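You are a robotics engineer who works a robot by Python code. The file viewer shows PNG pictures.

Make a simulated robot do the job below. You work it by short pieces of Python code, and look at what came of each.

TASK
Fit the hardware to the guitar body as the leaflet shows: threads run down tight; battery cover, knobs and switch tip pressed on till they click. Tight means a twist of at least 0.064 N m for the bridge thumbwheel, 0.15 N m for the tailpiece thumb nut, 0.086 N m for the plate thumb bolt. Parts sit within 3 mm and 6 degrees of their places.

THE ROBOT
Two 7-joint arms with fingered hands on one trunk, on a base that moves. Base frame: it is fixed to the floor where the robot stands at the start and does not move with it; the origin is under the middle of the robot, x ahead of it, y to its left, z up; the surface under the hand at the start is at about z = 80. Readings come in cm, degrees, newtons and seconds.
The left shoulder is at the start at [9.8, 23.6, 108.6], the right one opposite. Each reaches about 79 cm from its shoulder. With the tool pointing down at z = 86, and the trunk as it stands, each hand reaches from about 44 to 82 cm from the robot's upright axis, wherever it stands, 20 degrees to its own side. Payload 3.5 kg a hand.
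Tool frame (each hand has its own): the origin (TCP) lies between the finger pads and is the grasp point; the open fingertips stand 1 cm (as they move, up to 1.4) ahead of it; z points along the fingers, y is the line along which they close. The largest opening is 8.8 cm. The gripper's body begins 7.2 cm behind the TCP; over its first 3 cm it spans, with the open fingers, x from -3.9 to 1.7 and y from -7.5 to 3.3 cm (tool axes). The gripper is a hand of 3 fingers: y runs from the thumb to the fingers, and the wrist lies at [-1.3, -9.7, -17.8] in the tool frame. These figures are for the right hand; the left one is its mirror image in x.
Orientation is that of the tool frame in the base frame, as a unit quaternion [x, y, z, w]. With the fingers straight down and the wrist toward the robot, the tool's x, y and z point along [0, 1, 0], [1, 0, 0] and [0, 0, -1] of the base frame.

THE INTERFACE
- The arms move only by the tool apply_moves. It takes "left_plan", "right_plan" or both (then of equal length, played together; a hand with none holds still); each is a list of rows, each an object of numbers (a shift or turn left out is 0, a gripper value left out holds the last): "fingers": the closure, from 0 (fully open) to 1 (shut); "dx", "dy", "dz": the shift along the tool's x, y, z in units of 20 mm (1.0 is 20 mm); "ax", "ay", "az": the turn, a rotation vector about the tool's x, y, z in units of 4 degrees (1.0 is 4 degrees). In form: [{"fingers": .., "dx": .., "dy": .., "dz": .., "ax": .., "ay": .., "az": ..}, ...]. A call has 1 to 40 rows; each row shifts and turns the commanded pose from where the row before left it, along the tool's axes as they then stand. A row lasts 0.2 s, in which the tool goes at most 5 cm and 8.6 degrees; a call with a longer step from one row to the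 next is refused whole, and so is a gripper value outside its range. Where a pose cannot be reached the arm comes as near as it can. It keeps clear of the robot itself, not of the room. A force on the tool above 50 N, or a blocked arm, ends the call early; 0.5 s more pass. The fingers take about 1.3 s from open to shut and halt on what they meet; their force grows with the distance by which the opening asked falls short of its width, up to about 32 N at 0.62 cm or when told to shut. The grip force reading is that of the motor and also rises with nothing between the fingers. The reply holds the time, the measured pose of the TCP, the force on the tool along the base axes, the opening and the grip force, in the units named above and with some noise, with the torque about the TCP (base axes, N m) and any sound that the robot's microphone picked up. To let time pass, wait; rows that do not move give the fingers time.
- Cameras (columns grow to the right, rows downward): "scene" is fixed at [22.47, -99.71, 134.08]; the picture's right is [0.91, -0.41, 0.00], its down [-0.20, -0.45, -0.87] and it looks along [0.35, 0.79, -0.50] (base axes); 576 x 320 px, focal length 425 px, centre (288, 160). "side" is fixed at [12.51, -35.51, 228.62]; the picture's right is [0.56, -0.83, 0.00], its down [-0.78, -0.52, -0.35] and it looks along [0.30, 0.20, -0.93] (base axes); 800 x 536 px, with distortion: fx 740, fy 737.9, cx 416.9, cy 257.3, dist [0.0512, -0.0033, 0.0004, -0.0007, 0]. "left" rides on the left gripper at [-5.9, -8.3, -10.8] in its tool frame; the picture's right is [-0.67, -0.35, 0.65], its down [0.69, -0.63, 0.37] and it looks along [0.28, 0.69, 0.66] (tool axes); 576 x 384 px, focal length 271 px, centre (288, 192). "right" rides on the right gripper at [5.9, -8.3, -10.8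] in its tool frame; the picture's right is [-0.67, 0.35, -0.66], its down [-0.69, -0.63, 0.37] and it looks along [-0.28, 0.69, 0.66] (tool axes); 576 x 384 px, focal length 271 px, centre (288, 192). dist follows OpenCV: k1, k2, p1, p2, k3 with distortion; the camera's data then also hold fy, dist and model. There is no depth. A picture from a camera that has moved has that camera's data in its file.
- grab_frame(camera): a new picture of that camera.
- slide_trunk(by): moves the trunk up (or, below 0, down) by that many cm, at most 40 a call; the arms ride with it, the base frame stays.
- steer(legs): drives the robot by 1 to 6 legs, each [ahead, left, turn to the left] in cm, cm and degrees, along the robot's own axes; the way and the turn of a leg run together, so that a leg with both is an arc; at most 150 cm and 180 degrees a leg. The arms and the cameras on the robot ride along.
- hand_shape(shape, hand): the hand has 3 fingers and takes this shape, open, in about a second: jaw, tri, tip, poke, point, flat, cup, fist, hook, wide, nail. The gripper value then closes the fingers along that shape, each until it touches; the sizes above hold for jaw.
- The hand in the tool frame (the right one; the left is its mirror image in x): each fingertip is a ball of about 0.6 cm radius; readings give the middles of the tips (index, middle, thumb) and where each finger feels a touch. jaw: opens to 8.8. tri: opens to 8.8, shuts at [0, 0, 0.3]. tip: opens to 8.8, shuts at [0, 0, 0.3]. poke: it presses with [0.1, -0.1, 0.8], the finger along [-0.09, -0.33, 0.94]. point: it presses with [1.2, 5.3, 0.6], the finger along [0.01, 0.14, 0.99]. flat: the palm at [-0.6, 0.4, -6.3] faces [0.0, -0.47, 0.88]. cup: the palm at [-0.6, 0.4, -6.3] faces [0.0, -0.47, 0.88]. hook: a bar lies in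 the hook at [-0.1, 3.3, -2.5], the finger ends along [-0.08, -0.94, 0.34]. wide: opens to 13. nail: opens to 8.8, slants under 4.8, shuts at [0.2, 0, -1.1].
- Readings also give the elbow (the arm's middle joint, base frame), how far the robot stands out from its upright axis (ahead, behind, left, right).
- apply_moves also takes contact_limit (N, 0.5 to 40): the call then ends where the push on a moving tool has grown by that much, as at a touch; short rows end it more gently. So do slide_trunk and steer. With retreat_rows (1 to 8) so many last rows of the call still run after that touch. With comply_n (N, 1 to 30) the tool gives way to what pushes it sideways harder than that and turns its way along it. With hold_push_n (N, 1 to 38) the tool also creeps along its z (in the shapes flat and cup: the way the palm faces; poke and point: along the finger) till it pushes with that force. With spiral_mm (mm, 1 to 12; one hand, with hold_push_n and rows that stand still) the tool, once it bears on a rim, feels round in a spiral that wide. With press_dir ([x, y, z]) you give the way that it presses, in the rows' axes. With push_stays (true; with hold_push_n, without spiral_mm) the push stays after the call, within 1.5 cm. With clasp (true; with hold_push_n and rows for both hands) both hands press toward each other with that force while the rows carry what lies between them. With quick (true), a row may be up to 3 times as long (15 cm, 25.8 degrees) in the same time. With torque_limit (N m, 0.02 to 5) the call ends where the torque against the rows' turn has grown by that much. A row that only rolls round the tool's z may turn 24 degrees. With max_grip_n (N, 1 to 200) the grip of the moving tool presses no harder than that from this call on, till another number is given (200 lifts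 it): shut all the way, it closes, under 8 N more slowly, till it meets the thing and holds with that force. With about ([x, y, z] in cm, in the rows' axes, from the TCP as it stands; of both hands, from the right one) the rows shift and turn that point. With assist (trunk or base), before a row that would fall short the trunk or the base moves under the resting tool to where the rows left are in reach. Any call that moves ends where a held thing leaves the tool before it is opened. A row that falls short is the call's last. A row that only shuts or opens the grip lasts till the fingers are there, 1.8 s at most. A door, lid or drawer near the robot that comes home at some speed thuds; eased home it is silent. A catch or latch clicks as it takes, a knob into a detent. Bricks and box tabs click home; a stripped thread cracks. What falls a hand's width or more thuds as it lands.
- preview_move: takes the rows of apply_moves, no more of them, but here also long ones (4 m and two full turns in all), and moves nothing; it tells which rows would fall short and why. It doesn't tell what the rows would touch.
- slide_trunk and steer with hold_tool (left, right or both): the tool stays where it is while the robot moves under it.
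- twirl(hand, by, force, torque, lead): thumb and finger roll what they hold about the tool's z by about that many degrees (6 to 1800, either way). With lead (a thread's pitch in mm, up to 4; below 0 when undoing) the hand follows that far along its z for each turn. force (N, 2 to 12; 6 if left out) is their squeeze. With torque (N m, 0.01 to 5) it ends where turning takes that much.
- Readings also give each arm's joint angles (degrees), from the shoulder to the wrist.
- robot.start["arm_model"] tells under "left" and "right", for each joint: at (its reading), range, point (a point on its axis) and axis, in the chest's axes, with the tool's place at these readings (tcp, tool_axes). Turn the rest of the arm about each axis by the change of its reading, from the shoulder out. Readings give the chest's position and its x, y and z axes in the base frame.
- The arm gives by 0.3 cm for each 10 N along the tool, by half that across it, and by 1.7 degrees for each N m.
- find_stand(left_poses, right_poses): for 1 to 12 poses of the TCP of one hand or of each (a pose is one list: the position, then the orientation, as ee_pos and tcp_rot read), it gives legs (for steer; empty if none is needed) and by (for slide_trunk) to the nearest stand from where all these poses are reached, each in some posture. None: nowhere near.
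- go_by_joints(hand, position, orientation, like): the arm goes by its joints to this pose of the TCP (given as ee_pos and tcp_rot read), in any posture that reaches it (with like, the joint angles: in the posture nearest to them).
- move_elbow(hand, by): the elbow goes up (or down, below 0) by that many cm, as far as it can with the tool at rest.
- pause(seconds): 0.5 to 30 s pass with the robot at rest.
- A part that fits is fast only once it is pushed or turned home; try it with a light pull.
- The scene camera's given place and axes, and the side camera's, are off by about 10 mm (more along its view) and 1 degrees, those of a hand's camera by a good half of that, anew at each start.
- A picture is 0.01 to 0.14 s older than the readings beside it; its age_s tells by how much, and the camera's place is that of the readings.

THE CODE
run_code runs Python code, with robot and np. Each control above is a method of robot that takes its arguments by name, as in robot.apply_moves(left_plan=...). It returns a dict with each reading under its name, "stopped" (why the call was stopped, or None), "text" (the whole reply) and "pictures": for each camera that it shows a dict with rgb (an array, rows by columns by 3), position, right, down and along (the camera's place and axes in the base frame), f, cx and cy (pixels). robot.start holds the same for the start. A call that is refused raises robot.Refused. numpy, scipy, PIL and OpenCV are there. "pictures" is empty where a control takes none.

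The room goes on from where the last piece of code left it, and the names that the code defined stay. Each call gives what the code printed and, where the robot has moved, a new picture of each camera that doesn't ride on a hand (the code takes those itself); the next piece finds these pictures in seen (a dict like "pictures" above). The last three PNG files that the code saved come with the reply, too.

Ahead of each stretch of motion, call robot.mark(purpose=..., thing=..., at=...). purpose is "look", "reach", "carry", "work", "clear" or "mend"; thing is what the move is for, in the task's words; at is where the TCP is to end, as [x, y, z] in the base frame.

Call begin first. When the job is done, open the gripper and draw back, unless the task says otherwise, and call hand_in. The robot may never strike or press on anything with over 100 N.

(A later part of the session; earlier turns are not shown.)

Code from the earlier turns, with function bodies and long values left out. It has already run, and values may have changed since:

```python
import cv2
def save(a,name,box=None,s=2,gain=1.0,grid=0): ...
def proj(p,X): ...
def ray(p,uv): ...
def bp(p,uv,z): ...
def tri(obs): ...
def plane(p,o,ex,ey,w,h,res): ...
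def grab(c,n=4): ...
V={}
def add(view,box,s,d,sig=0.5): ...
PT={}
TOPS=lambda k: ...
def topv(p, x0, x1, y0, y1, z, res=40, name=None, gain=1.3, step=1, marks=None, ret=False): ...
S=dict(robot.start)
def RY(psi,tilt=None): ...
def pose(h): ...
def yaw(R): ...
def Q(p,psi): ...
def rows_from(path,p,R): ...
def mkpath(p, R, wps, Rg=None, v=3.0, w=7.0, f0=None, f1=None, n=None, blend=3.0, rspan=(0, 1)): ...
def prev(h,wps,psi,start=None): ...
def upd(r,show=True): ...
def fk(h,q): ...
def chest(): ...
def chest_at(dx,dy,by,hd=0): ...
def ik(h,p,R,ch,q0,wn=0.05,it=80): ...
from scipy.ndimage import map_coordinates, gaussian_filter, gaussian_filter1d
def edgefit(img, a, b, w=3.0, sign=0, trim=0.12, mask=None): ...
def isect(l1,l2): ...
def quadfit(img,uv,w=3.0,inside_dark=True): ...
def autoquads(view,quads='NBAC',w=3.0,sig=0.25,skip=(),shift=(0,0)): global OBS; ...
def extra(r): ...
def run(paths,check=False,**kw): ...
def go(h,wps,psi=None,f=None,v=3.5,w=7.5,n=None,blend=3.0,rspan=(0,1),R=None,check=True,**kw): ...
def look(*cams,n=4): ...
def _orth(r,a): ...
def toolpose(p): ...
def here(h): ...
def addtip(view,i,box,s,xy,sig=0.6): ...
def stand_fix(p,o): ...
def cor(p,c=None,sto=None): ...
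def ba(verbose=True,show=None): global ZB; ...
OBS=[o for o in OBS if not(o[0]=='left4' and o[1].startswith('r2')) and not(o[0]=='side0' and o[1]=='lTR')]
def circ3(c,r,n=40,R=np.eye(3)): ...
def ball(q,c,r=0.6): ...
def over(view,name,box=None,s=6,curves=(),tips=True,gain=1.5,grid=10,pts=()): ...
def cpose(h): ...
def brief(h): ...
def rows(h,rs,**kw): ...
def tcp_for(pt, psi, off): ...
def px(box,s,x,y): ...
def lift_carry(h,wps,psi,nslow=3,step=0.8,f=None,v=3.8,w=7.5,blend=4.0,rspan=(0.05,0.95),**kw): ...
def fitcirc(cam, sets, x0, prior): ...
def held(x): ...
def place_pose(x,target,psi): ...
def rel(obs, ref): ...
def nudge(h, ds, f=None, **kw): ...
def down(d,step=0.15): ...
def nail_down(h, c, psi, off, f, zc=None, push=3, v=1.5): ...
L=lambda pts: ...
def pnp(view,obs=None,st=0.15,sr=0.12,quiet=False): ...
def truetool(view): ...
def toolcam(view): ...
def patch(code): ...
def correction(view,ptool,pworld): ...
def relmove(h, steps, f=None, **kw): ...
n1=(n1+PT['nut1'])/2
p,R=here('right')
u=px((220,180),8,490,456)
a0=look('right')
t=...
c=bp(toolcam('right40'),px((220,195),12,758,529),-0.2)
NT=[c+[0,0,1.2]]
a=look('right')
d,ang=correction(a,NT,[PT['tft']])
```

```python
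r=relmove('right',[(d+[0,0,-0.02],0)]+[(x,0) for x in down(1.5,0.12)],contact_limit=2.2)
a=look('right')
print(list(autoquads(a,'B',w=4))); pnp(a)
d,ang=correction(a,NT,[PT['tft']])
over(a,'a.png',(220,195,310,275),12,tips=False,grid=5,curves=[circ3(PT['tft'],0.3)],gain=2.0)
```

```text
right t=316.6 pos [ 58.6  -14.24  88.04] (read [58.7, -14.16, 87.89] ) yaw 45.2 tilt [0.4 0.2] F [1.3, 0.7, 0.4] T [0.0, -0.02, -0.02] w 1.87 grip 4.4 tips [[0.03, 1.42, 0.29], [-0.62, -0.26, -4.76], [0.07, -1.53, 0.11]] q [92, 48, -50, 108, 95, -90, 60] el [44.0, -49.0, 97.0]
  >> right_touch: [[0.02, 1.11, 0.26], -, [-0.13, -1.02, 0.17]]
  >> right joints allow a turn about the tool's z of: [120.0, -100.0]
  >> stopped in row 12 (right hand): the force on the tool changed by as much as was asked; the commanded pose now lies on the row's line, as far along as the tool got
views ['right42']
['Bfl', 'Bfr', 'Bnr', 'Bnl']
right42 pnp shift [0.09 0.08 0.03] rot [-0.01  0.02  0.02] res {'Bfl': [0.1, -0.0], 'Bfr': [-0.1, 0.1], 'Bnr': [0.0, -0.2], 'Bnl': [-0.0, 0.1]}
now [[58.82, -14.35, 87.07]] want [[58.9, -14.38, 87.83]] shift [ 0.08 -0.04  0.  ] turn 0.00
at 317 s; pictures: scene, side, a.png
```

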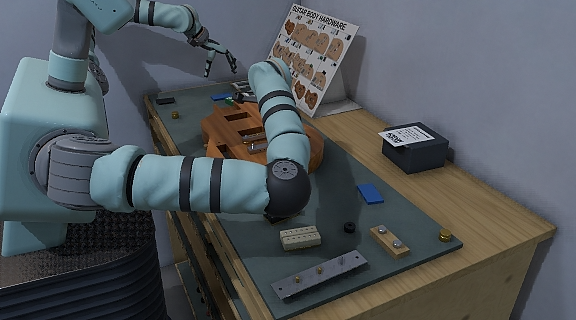

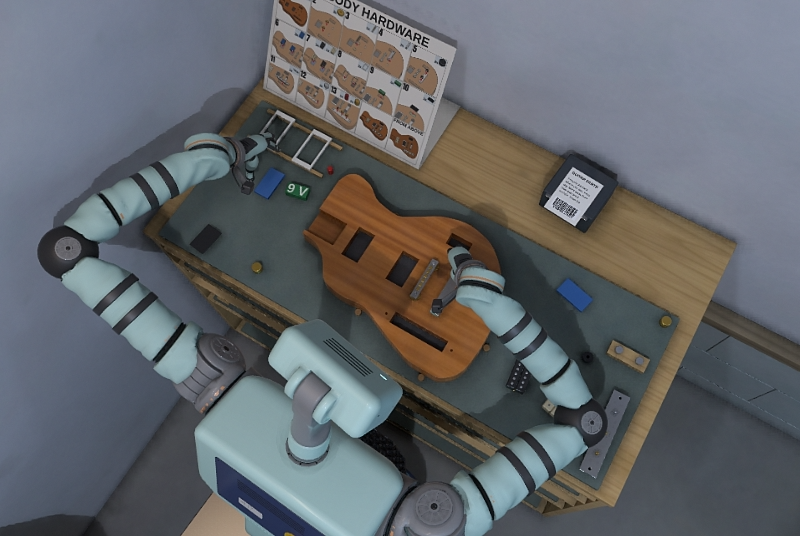

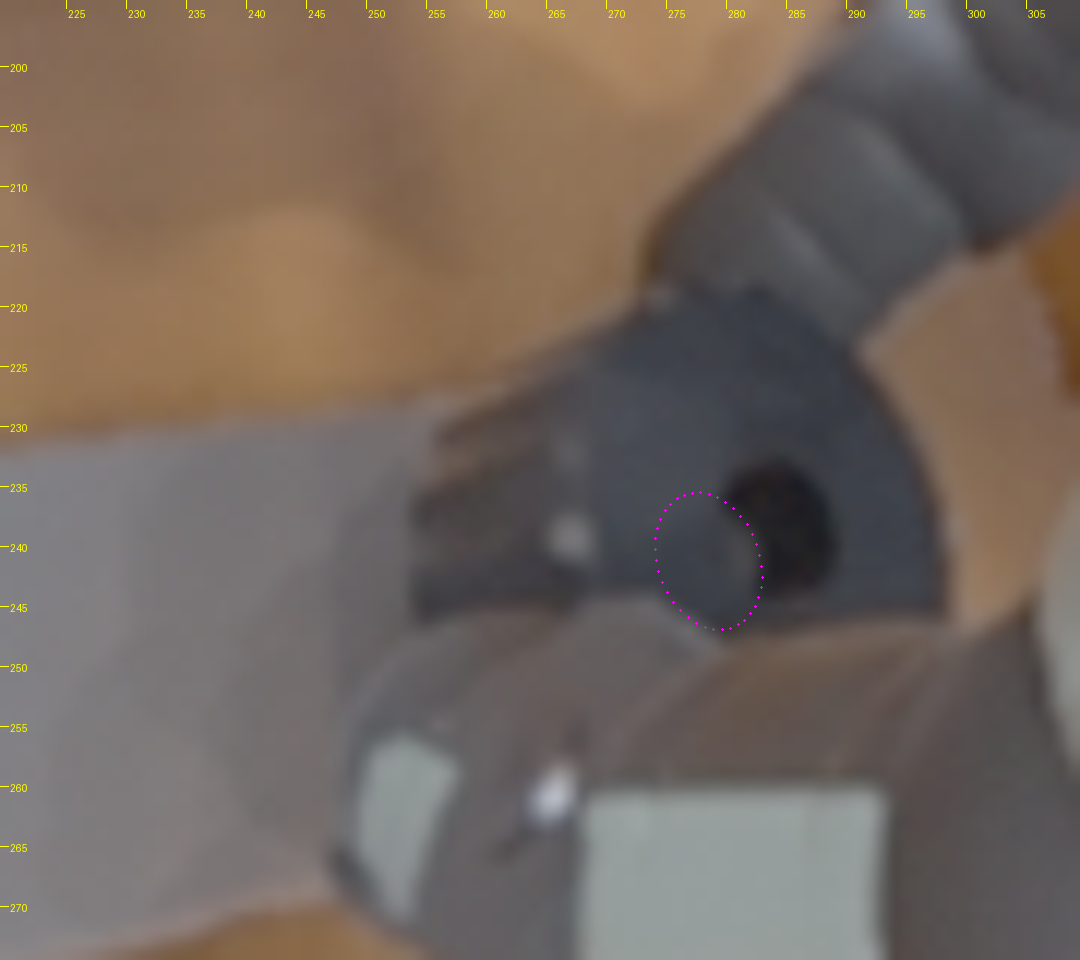

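```python
c=bp(toolcam('right42'),px((220,195),12,781,531),-0.22); print(c)
robot.mark(purpose='work',thing='tailpiece thumb nut',at=[58.9,-14.4,87.7])
r=rows('right',[dict(fingers=0.69),dict(fingers=0.69,dx=float(c[0])/2,dy=float(c[1]+0.05)/2,dz=-0.07)],max_grip_n=200)
r=upd(robot.twirl(hand='right',by=1620,force=8,torque=0.2,lead=1.2)); brief('right'); extra(r)
a=look('right')
over(a,'a.png',(220,185,330,285),9,tips=True,grid=5,curves=[circ3(PT['tft'],0.3)],gain=2.0)
```

```text
[-0.32  0.01 -0.22]
right t=318.3 pos [ 59.03 -14.51  88.23] (read [59.06, -14.36, 88.02] ) yaw 45.1 tilt [0.4 0.2] F [-0.1, -0.3, -0.2] T [-0.01, 0.01, 0.01] w 2.65 grip 0.1 tips [[-0.08, 2.0, 0.42], [-0.77, -0.3, -3.96], [-0.01, -2.06, 0.36]] q [92, 48, -50, 108, 95, -90, 59] el [44.0, -48.0, 98.0]
  >> right joints allow a turn about the tool's z of: [120.0, -100.0]
right t=409.8 pos [ 57.91 -13.32  87.59] (read [58.0, -13.36, 87.53] ) yaw 56.8 tilt [-0.2  0.4] F [0.8, -0.7, -0.1] T [0.02, -0.03, 0.01] w 2.56 grip 0.0 tips [[-0.08, 2.0, 0.42], [-0.84, -0.29, -3.97], [0.03, -1.98, 0.2]] q [101, 53, -63, 106, 101, -73, 42] el [44.0, -49.0, 102.0]
  >> left_mean force: [-0.03, 0.13, 0.27]
  >> right_mean force: [-0.21, -0.07, 0.21]
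  >> fingers rolled: 1356.0
  >> strokes: 33
views ['right43']
at 411 s; pictures: scene, side, a.png
```

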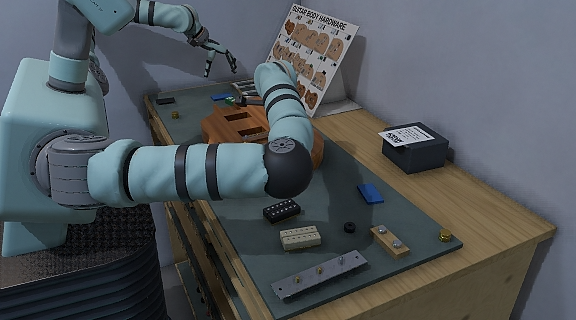

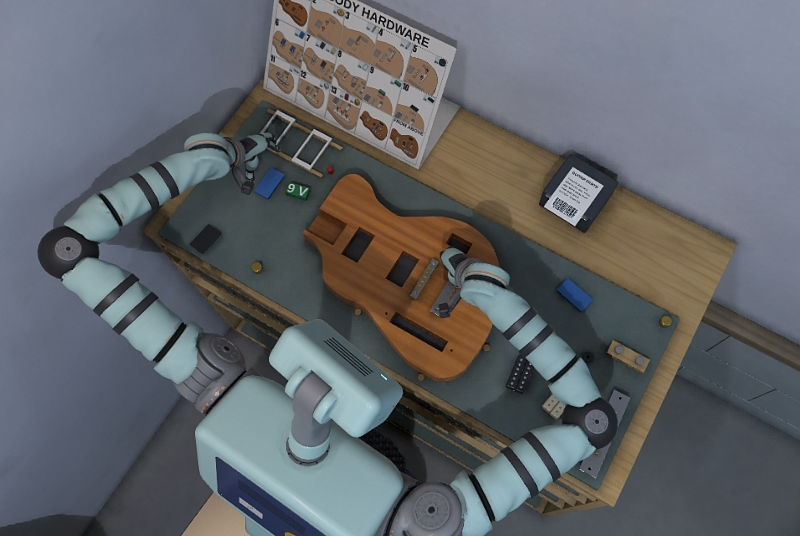

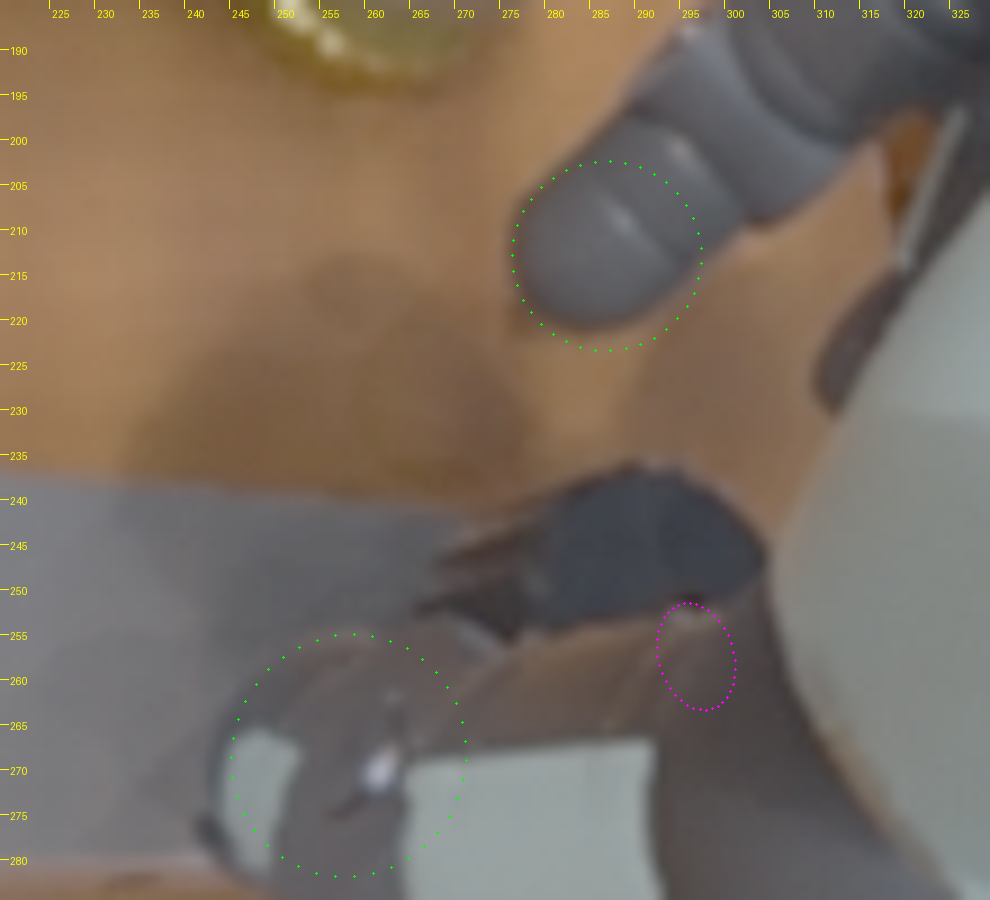

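```python
robot.mark(purpose='mend',thing='tailpiece thumb nut',at=[58.9,-14.4,87.8])
p,R=here('right'); s=PT['tft']
run({'right':mkpath(p,R,[p+[0,0,2.2],(s[0],s[1],90.3)],RY(75),v=1.2,blend=1,rspan=(0.3,1))},True)
r=upd(robot.hand_shape(shape='tri',hand='right')); extra(r)
r=rows('right',[dict(fingers=0.6)])
a=look('right'); print(list(autoquads(a,'B',w=4))); pnp(a)
over(a,'a.png',(180,170,330,300),7,tips=True,grid=5,curves=[circ3(np.r_[s[:2],87.86],0.3),circ3(np.r_[s[:2],87.86],1.1),circ3(np.r_[s[:2],86.66],1.1)],gain=2.0)
```

```text
right t=412.5 pos [ 58.86 -14.38  90.34] (read [58.98, -14.46, 90.31] ) yaw 75.5 tilt [-0.1  0.2] F [0.0, 0.4, 0.6] T [-0.03, 0.01, -0.01] w 2.56 grip 0.0 tips [[-0.08, 2.0, 0.42], [-0.84, -0.29, -3.97], [0.03, -1.98, 0.2]] q [100, 51, -57, 97, 120, -79, 14] el [44.0, -49.0, 102.0]
  >> right joints allow a turn about the tool's z of: [150.0, -60.0]
right t=415.2 pos [ 58.85 -14.35  90.39] (read [58.97, -14.43, 90.35] ) yaw 75.3 tilt [-0.1  0.2] F [0.4, 0.9, 0.4] T [-0.01, 0.0, 0.0] w 3.14 grip 0.0 tips [[0.83, 2.25, 0.4], [-0.83, 2.31, 0.34], [0.06, -2.32, 0.29]] q [100, 51, -57, 97, 120, -79, 14] el [44.0, -49.0, 101.0]
  >> left_mean force: [-0.25, 0.15, 0.05]
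  >> right_mean force: [-0.22, -0.11, -0.04]
  >> right joints allow a turn about the tool's z of: [150.0, -60.0]
views ['right44']
['Bfl', 'Bfr', 'Bnr', 'Bnl']
right44 pnp shift [ 0.02 -0.09  0.05] rot [-0.05  0.03  0.03] res {'Bfl': [0.2, 0.0], 'Bfr': [0.0, 0.1], 'Bnr': [-0.6, -0.4], 'Bnl': [0.4, 0.3]}
at 415 s; pictures: scene, side, a.png
```

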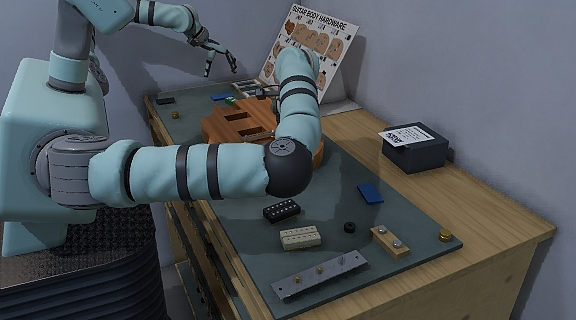

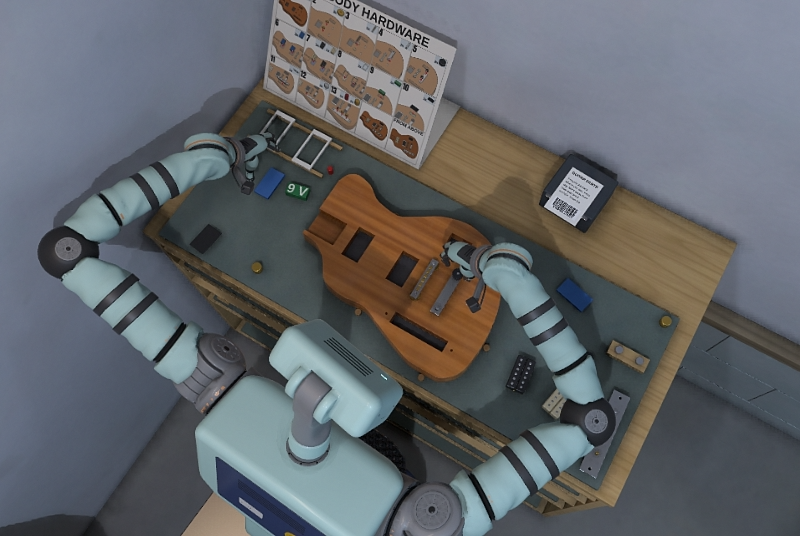

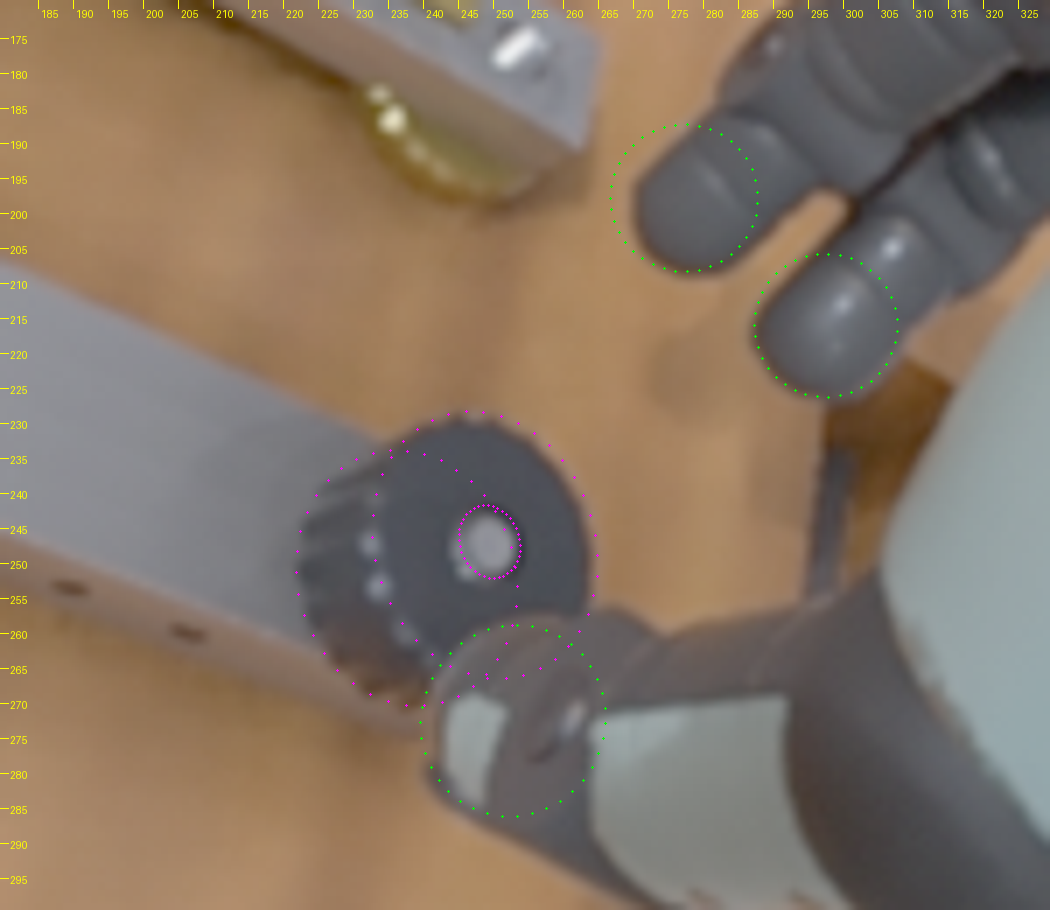

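```python
d,ang=correction('right44',[(0,-0.1,0)],[PT['tft']])
r=relmove('right',[(d/3+[0,0,-0.9],0)]*3)
robot.mark(purpose='work',thing='tailpiece thumb nut',at=[58.9,-14.4,87.7])
r=rows('right',[dict(fingers=1.0),{},{}],max_grip_n=24)
r=rows('right',[dict(az=0.5)]*22+[{}]*2,torque_limit=0.21,about=[0,-0.1,0])
r=upd(robot.pause(seconds=0.5)); brief('right'); extra(r)
a=look('right')
over(a,'a.png',(220,185,330,285),9,tips=True,grid=5,curves=[circ3(PT['tft'],0.3)],gain=2.0)
```

```text
now [[58.86, -14.55, 90.44]] want [[58.9, -14.38, 87.83]] shift [0.04 0.17 0.  ] turn 0.00
right t=416.1 pos [ 58.92 -14.25  87.72] (read [58.96, -14.33, 87.63] ) yaw 75.4 tilt [-0.   0.2] F [0.0, 0.1, -0.3] T [-0.01, 0.05, -0.04] w 3.46 grip 0.0 tips [[0.76, 2.38, 0.34], [-0.83, 2.31, 0.34], [0.07, -2.36, 0.21]] q [97, 51, -58, 98, 116, -76, 13] el [44.0, -49.0, 100.0]
  >> right joints allow a turn about the tool's z of: [150.0, -70.0]
right t=417.9 pos [ 58.98 -14.32  87.7 ] (read [58.98, -14.17, 87.62] ) yaw 75.3 tilt [-0.2  0.2] F [-1.6, -0.4, 0.1] T [-0.01, 0.01, -0.03] w 1.33 grip 24.1 tips [[0.86, 1.13, 0.22], [-0.94, 1.15, 0.17], [0.12, -1.5, 0.12]] q [97, 51, -58, 98, 116, -76, 13] el [44.0, -49.0, 100.0]
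  >> left_mean force: [-0.01, 0.25, 0.01]
  >> right_mean force: [-0.61, -0.22, 0.18]
  >> right_touch: [[0.73, 0.76, 0.32], [-0.74, 0.93, 0.2], [-0.01, -1.12, 0.18]]
  >> right joints allow a turn about the tool's z of: [150.0, -70.0]
right t=422.1 pos [ 58.9  -14.19  87.61] (read [58.86, -14.26, 87.52] ) yaw 44.4 tilt [0.1 0.4] F [-2.3, -0.7, -0.7] T [0.0, -0.07, 0.22] w 1.2 grip 24.5 tips [[0.64, 1.01, 0.33], [-0.92, 1.18, 0.28], [-0.31, -1.45, 0.23]] q [103, 54, -66, 109, 95, -76, 59] el [44.0, -49.0, 103.0]
  >> right_touch: [[0.4, 0.94, 0.23], [-0.64, 1.03, 0.54], [-0.16, -1.08, 0.25]]
  >> right joints allow a turn about the tool's z of: [120.0, -100.0]
  >> stopped in row 17 (right hand): the torque grew by the amount asked; the commanded pose is now the measured one
right t=422.6 pos [ 58.91 -14.19  87.61] (read [58.86, -14.26, 87.52] ) yaw 44.4 tilt [0.1 0.4] F [-3.3, 0.7, 1.5] T [0.0, -0.01, 0.22] w 1.2 grip 24.2 tips [[0.64, 1.01, 0.33], [-0.92, 1.18, 0.28], [-0.31, -1.45, 0.23]] q [103, 54, -66, 109, 95, -76, 59] el [44.0, -49.0, 103.0]
  >> left_mean force: [0.03, -0.65, 0.18]
  >> right_mean force: [-2.44, 0.19, 0.71]
  >> right_touch: [[0.45, 0.87, 0.26], [-0.61, 1.0, 0.6], [-0.24, -1.12, 0.17]]
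views ['right45']
at 423 s; pictures: scene, side, a.png
```

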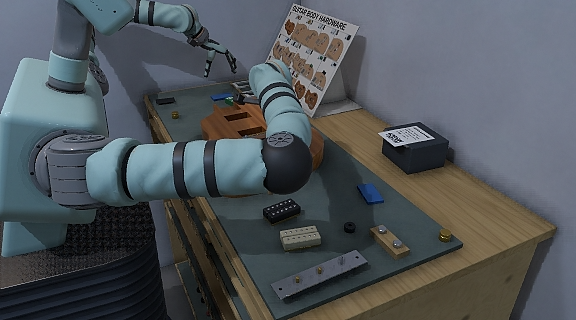

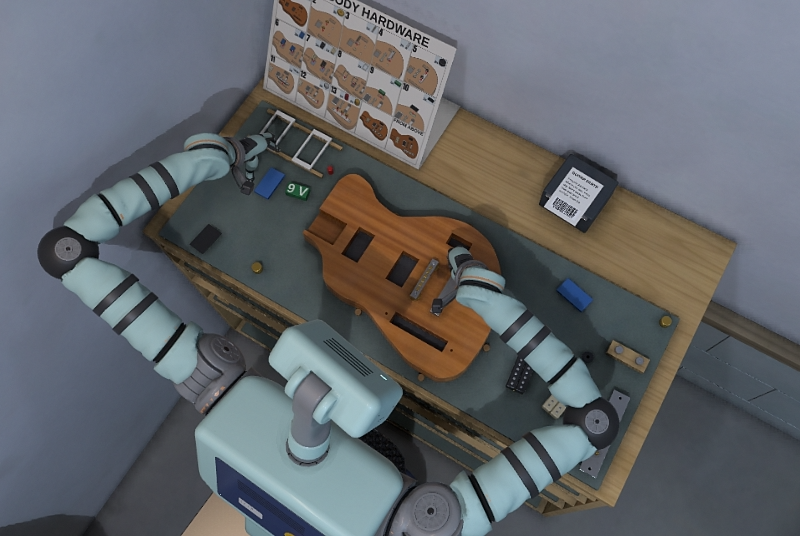

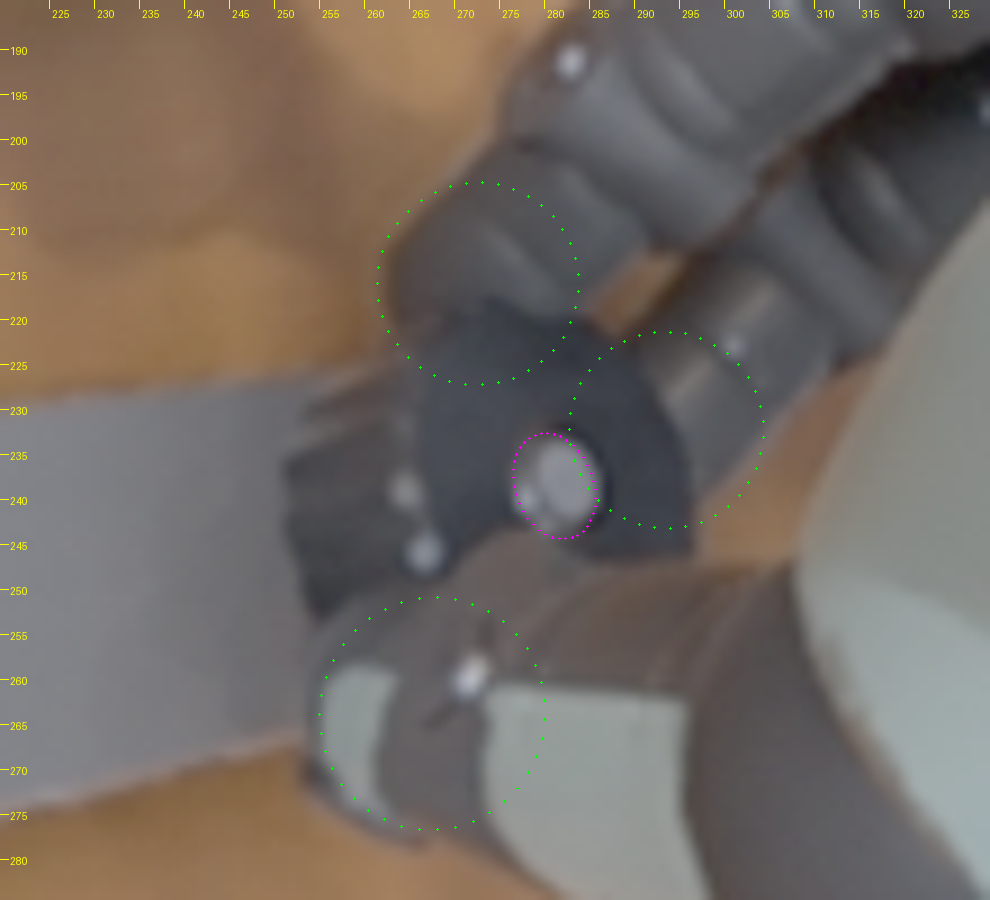

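```python
robot.mark(purpose='clear',thing='tailpiece thumb nut',at=[58.9,-14.4,92])
r=rows('right',[dict(fingers=0.64)])
n2=PT['nut2']
robot.mark(purpose='reach',thing='second tailpiece thumb nut',at=[float(n2[0]),float(n2[1]),82.3])
p,R=here('right')
path=mkpath(p,R,[p+[0,0,4.5],(n2[0],n2[1]+2,91.5),(n2[0],n2[1],87)],RY(10),v=4,blend=3,rspan=(0.1,0.95))
path=[(a,b,None if i<4 else 0.3) for i,(a,b,c) in enumerate(path)]
run({'right':path},True)
r=upd(robot.hand_shape(shape='tip',hand='right')); extra(r)
a=look('right')
over(a,'a.png',None,2.5,grid=20,curves=[circ3(n2,1.1),circ3(n2,0.3)],pts=[PT[k] for k in('bolt1','bolt2','knob2','f2a','f2b','f2c','f2d')])
```

```text
right t=424.1 pos [ 58.78 -14.24  87.72] (read [58.88, -14.25, 87.6] ) yaw 44.1 tilt [-0.1  0.3] F [-0.6, 0.1, 0.4] T [-0.01, 0.0, 0.02] w 3.29 grip 0.1 tips [[0.65, 2.15, 0.19], [-0.71, 2.2, 0.31], [-0.07, -2.31, 0.11]] q [103, 54, -66, 109, 95, -76, 60] el [43.0, -50.0, 103.0]
  >> left_mean force: [0.0, -0.11, 0.06]
  >> right_mean force: [-1.03, 0.36, 0.37]
  >> right joints allow a turn about the tool's z of: [120.0, -100.0]
right t=427.6 pos [ 60.03 -44.85  86.81] (read [60.05, -44.69, 86.63] ) yaw 10.0 tilt [0.1 0.4] F [-0.4, 0.1, -0.1] T [0.01, -0.02, 0.02] w 5.9 grip 0.0 tips [[0.75, 3.64, 0.36], [-0.77, 3.59, 0.27], [-0.11, -3.68, 0.23]] q [85, 97, -62, 116, 97, -64, 56] el [27.0, -64.0, 106.0]
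  >> right joints allow a turn about the tool's z of: [80.0, -90.0]
views ['right46']
at 429 s; pictures: scene, side, a.png
```

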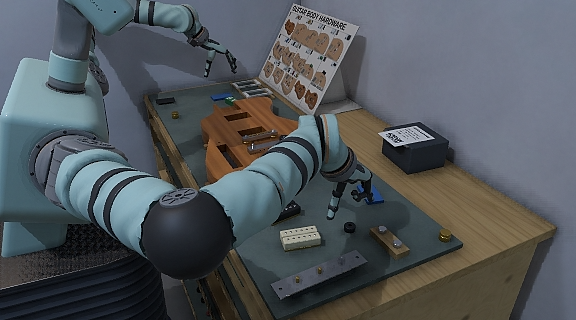

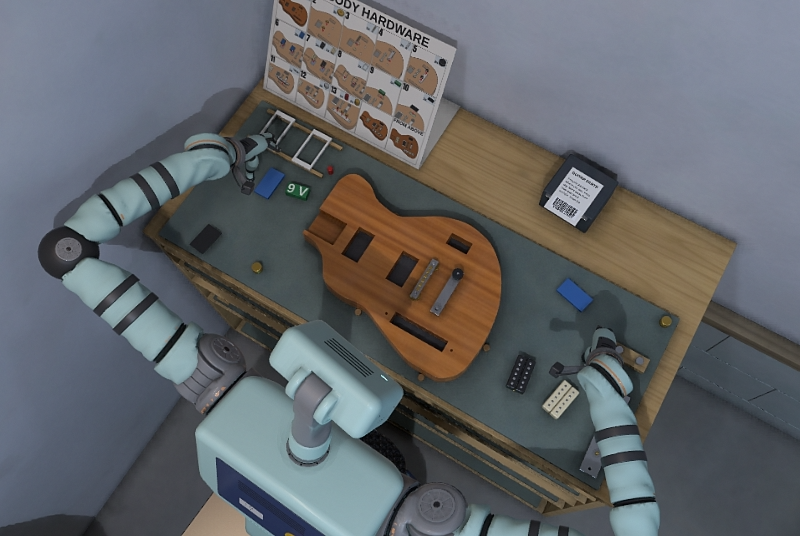

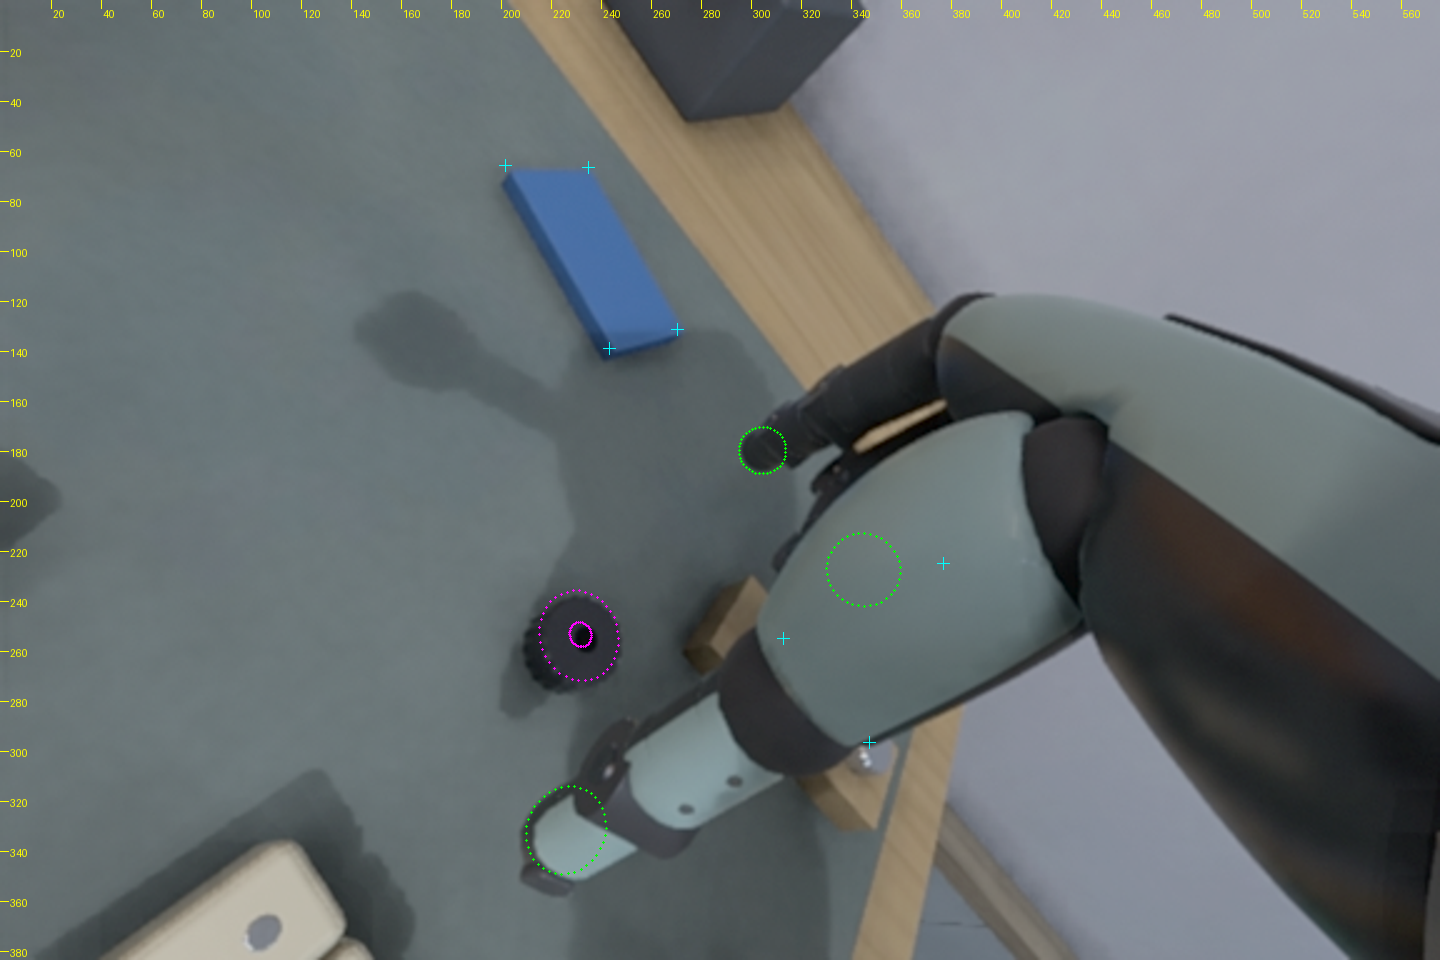

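```python
u=px((0,0),2.5,584,640); OBS.append(('right46','nut2',u,0.4)); n2=bp(cor(V['right46']),u,82.47); print(n2)
add('right46',(0,0),2.5,dict(f2a=(591,169),f2b=(510,170),f2c=(611,353),f2d=(680,334)),0.6)
t=tcp_for(n2,10,[0.03,-0.05,0]); p,R=here('right')
run({'right':mkpath(p,R,[(t[0],t[1],85),(t[0],t[1],82.4)],RY(10),v=1.0,f1=0.62,blend=1)},True)
a=look('right')
g=V[a]['rgb'].astype(float).sum(2); 
def darkspot(view,u0,r=9,thr=0.5):
    g=gaussian_filter(V[view]['rgb'].astype(float).sum(2),0.6); u0=np.round(u0).astype(int)
    w=g[u0[1]-r:u0[1]+r+1,u0[0]-r:u0[0]+r+1]; lo=np.percentile(w,5); hi=np.median(w)
    m=(w<lo+thr*(hi-lo)).astype(np.uint8); n,lab,st,cen=cv2.connectedComponentsWithStats(m)
    k=1+np.argmax([st[i,4]-3*np.linalg.norm(cen[i]-r)**2*0.3 for i in range(1,n)]); return cen[k]+u0-r,st[k,4]
u,ar=darkspot(a,(281,237),11); c=bp(toolcam(a),u,here('right')[0][2]-82.47); print(u,ar,c)
over(a,'c.png',(240,200,310,270),10,grid=5,tips=False,gain=2.2)
if abs(c[0])<0.4 and 50<ar<130:
    r=rows('right',[dict(dx=float(c[0]-0.03)/2 if abs(c[0]-0.03)>0.07 else 0.),dict(fingers=1.0),{},{}],max_grip_n=8)
    a0=look('right')
    if 1.5<S['right_gripper_width']<2.4 and S['right_finger_force']>2:
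        t=tcp_for(PT['tnt'],65,[0,-0.05,0])
        robot.mark(purpose='carry',thing='second tailpiece thumb nut',at=[float(t[0]),float(t[1]),88.1])
        lift_carry('right',[91.5,(t[0],t[1]-1,91.5),(t[0],t[1],89.25)],65,nslow=2,rspan=(0.15,0.95),blend=3)
        a=look('right')
        over(a,'a.png',(220,195,310,275),12,tips=False,grid=5,curves=[circ3(np.r_[PT['tnt'][:2],ZB+1.2],0.3)],gain=2.0)
        over(a,'b.png',None,2.5,tips=False,grid=20,pts=[PT[k] for k in('tft','bnt','bft','Cfl','Cfr','Cnr','Cnl','HL','Bnr','Bnl','Bfr','Bfl')])
```

```text
[ 60.01 -44.89  82.47]
right t=430.2 pos [ 60.19 -44.87  82.46] (read [60.17, -44.74, 82.34] ) yaw 9.7 tilt [-0.2 -0.2] F [-0.9, -0.1, 0.4] T [0.01, 0.0, -0.01] w 3.39 grip 0.1 tips [[0.07, 2.22, 0.31], [-0.68, -0.29, -3.95], [0.1, -2.24, 0.2]] q [81, 95, -63, 116, 88, -60, 58] el [27.0, -64.0, 105.0]
  >> right joints allow a turn about the tool's z of: [80.0, -100.0]
views ['right47']
[276.16 235.87] 94 [ 0.08 -0.07 -0.01]
right t=431.9 pos [ 60.19 -44.85  82.47] (read [60.17, -44.73, 82.34] ) yaw 9.7 tilt [-0.2 -0.2] F [0.1, -0.2, -0.1] T [0.03, -0.02, -0.05] w 1.92 grip 7.8 tips [[-0.01, 1.51, 0.21], [-0.66, -0.34, -4.51], [0.01, -1.49, 0.11]] q [81, 95, -63, 116, 88, -60, 58] el [27.0, -64.0, 105.0]
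  >> left_mean force: [0.22, 0.04, -0.11]
  >> right_mean force: [0.04, -0.08, 0.07]
  >> right_touch: [[0.13, 1.13, 0.32], -, [-0.08, -1.15, 0.18]]
  >> right joints allow a turn about the tool's z of: [80.0, -100.0]
views ['right48']
right t=436.1 pos [ 50.67 -14.58  89.22] (read [50.69, -14.51, 89.08] ) yaw 65.4 tilt [ 0.3 -0.1] F [0.5, -0.2, -0.5] T [0.01, -0.01, 0.02] w 1.88 grip 8.2 tips [[-0.01, 1.51, 0.21], [-0.73, -0.19, -4.91], [0.01, -1.49, 0.11]] q [102, 60, -62, 122, 106, -73, 43] el [42.0, -52.0, 103.0]
  >> right_touch: [[0.06, 1.05, 0.26], -, [-0.12, -0.95, 0.17]]
  >> right joints allow a turn about the tool's z of: [130.0, -80.0]
views ['right49']
at 436 s; pictures: scene, side, c.png, a.png, b.png
```

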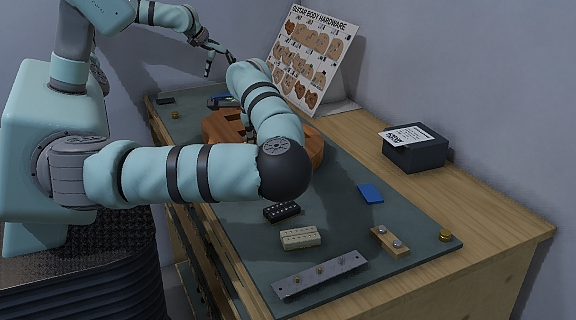

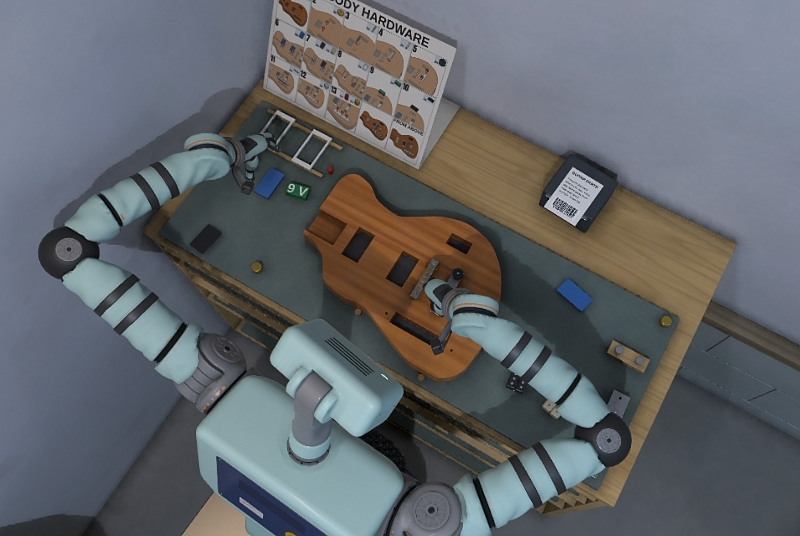

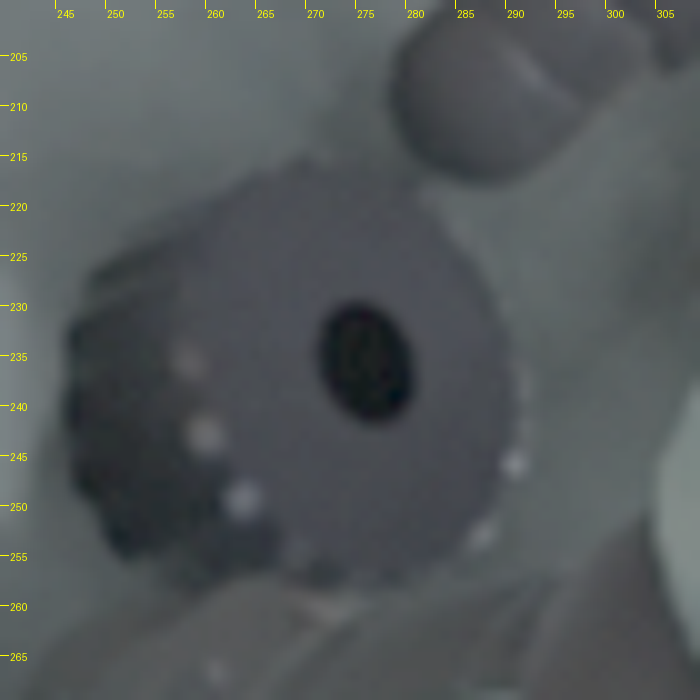

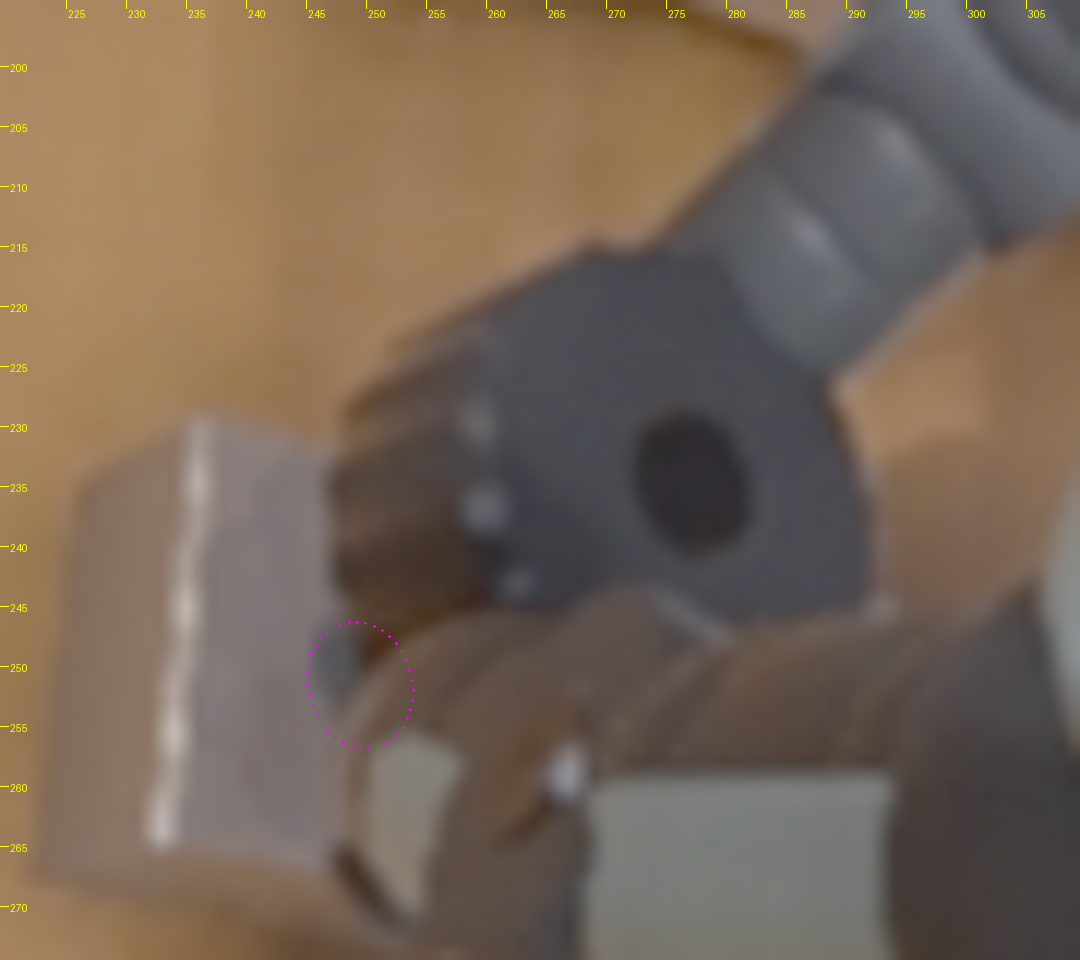

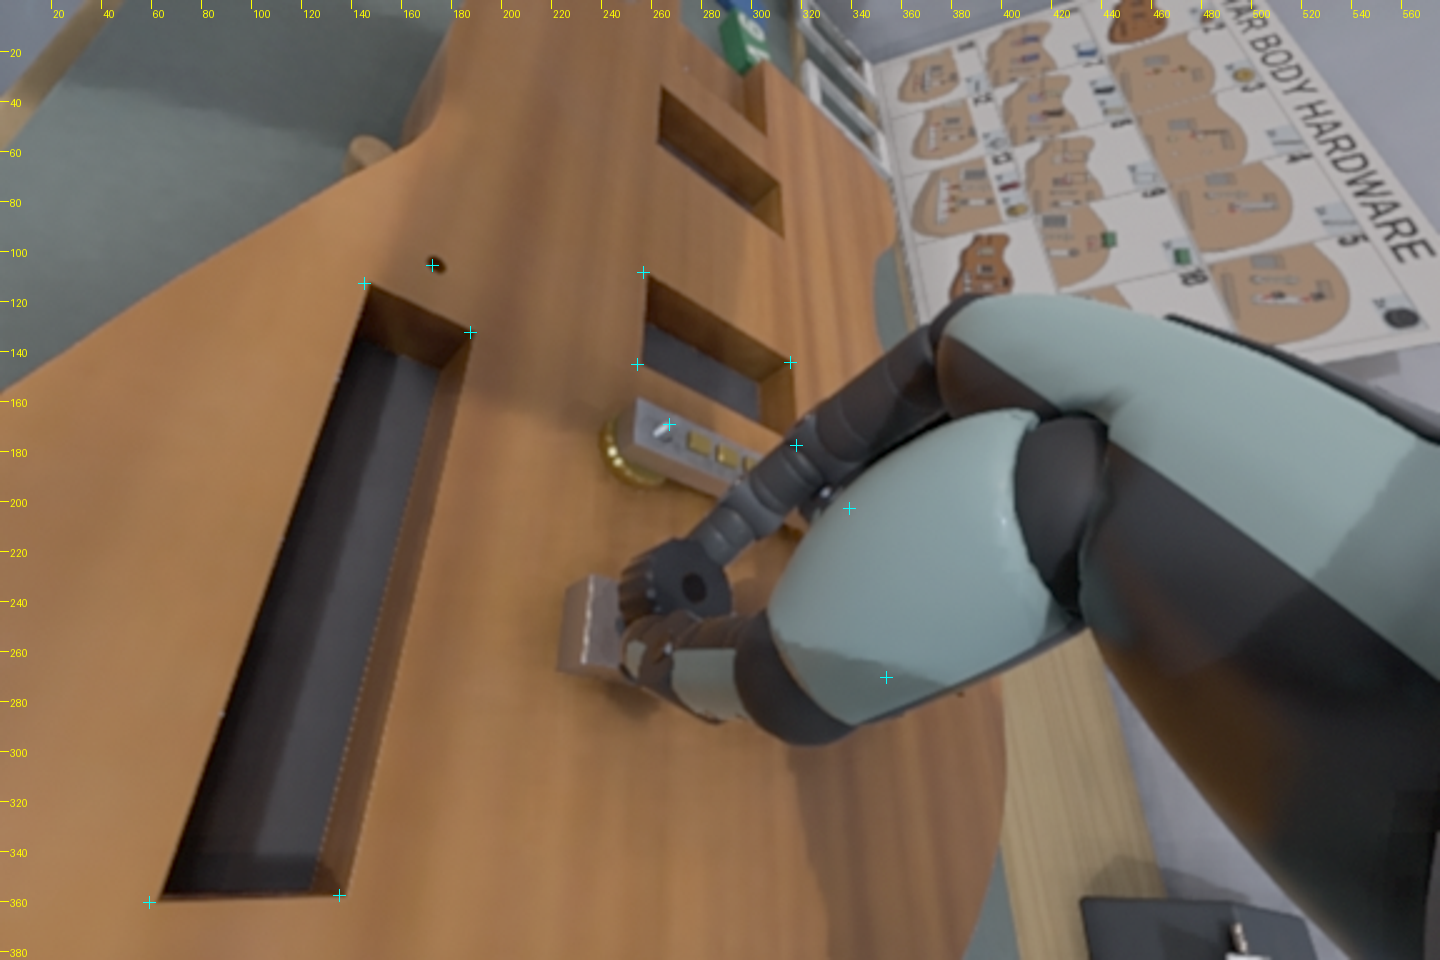

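```python
print(list(autoquads('right49','NC',w=5))); add('right49',(0,0),2.5,dict(HL=(435.5,264.5)),0.5); pnp('right49')
c=bp(toolcam('right49'),px((220,195),12,693,482),-0.05); print(c)
NT=[c+[0,0,1.2]]
d,ang=correction('right49',NT,[PT['tnt']])
r=relmove('right',[(d/2,0)]*2+[(x,0) for x in down(1.5,0.12)],contact_limit=2.2)
a=look('right')
print(list(autoquads(a,'NC',w=5))); pnp(a)
d,ang=correction(a,NT,[PT['tnt']])
over(a,'a.png',(220,195,310,275),12,tips=False,grid=5,curves=[circ3(PT['tnt'],0.3)],gain=2.0)
```

```text
['Nfl', 'Nfr', 'Nnr', 'Nnl', 'Cfl', 'Cfr', 'Cnr', 'Cnl']
right49 pnp shift [-0.08 -0.01 -0.09] rot [0.02 0.02 0.  ] res {'Nfl': [0.2, -0.1], 'Nfr': [0.1, 0.1], 'Nnr': [-0.1, 0.2], 'Nnl': [-0.0, -0.2], 'Cfl': [-0.1, 0.1], 'Cfr': [0.0, -0.1], 'Cnr': [0.0, 0.0], 'Cnl': [-0.4, -0.1], 'HL': [0.5, 0.3]}
[ 0.07  0.01 -0.05]
now [[50.53, -14.55, 87.99]] want [[50.74, -14.8, 87.84]] shift [ 0.21 -0.25  0.  ] turn 0.00
right t=439.1 pos [ 50.71 -15.03  88.15] (read [50.89, -14.96, 88.16] ) yaw 65.4 tilt [ 0.3 -0.1] F [-1.1, 0.7, 0.2] T [0.0, -0.01, 0.02] w 1.93 grip 8.2 tips [[-0.01, 1.51, 0.21], [-0.73, -0.19, -4.91], [0.04, -1.36, 0.21]] q [101, 60, -62, 122, 105, -72, 42] el [42.0, -52.0, 103.0]
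  >> right_touch: [[0.1, 1.16, 0.37], -, [-0.03, -0.95, 0.15]]
  >> right joints allow a turn about the tool's z of: [130.0, -80.0]
  >> stopped in row 12 (right hand): the force on the tool changed by as much as was asked; the commanded pose now lies on the row's line, as far along as the tool got
views ['right50']
['Nfl', 'Nfr', 'Nnr', 'Nnl', 'Cfl', 'Cfr', 'Cnr', 'Cnl']
right50 pnp shift [0.08 0.13 0.1 ] rot [-0.02  0.04  0.03] res {'Nfl': [0.2, 0.0], 'Nfr': [0.2, 0.3], 'Nnr': [-0.1, 0.3], 'Nnl': [0.0, -0.1], 'Cfl': [-0.0, -0.0], 'Cfr': [0.1, -0.3], 'Cnr': [0.0, 0.2], 'Cnl': [-0.3, -0.2]}
now [[50.74, -14.87, 87.11]] want [[50.74, -14.8, 87.84]] shift [-0.    0.07  0.  ] turn 0.00
at 439 s; pictures: scene, side, a.png
```

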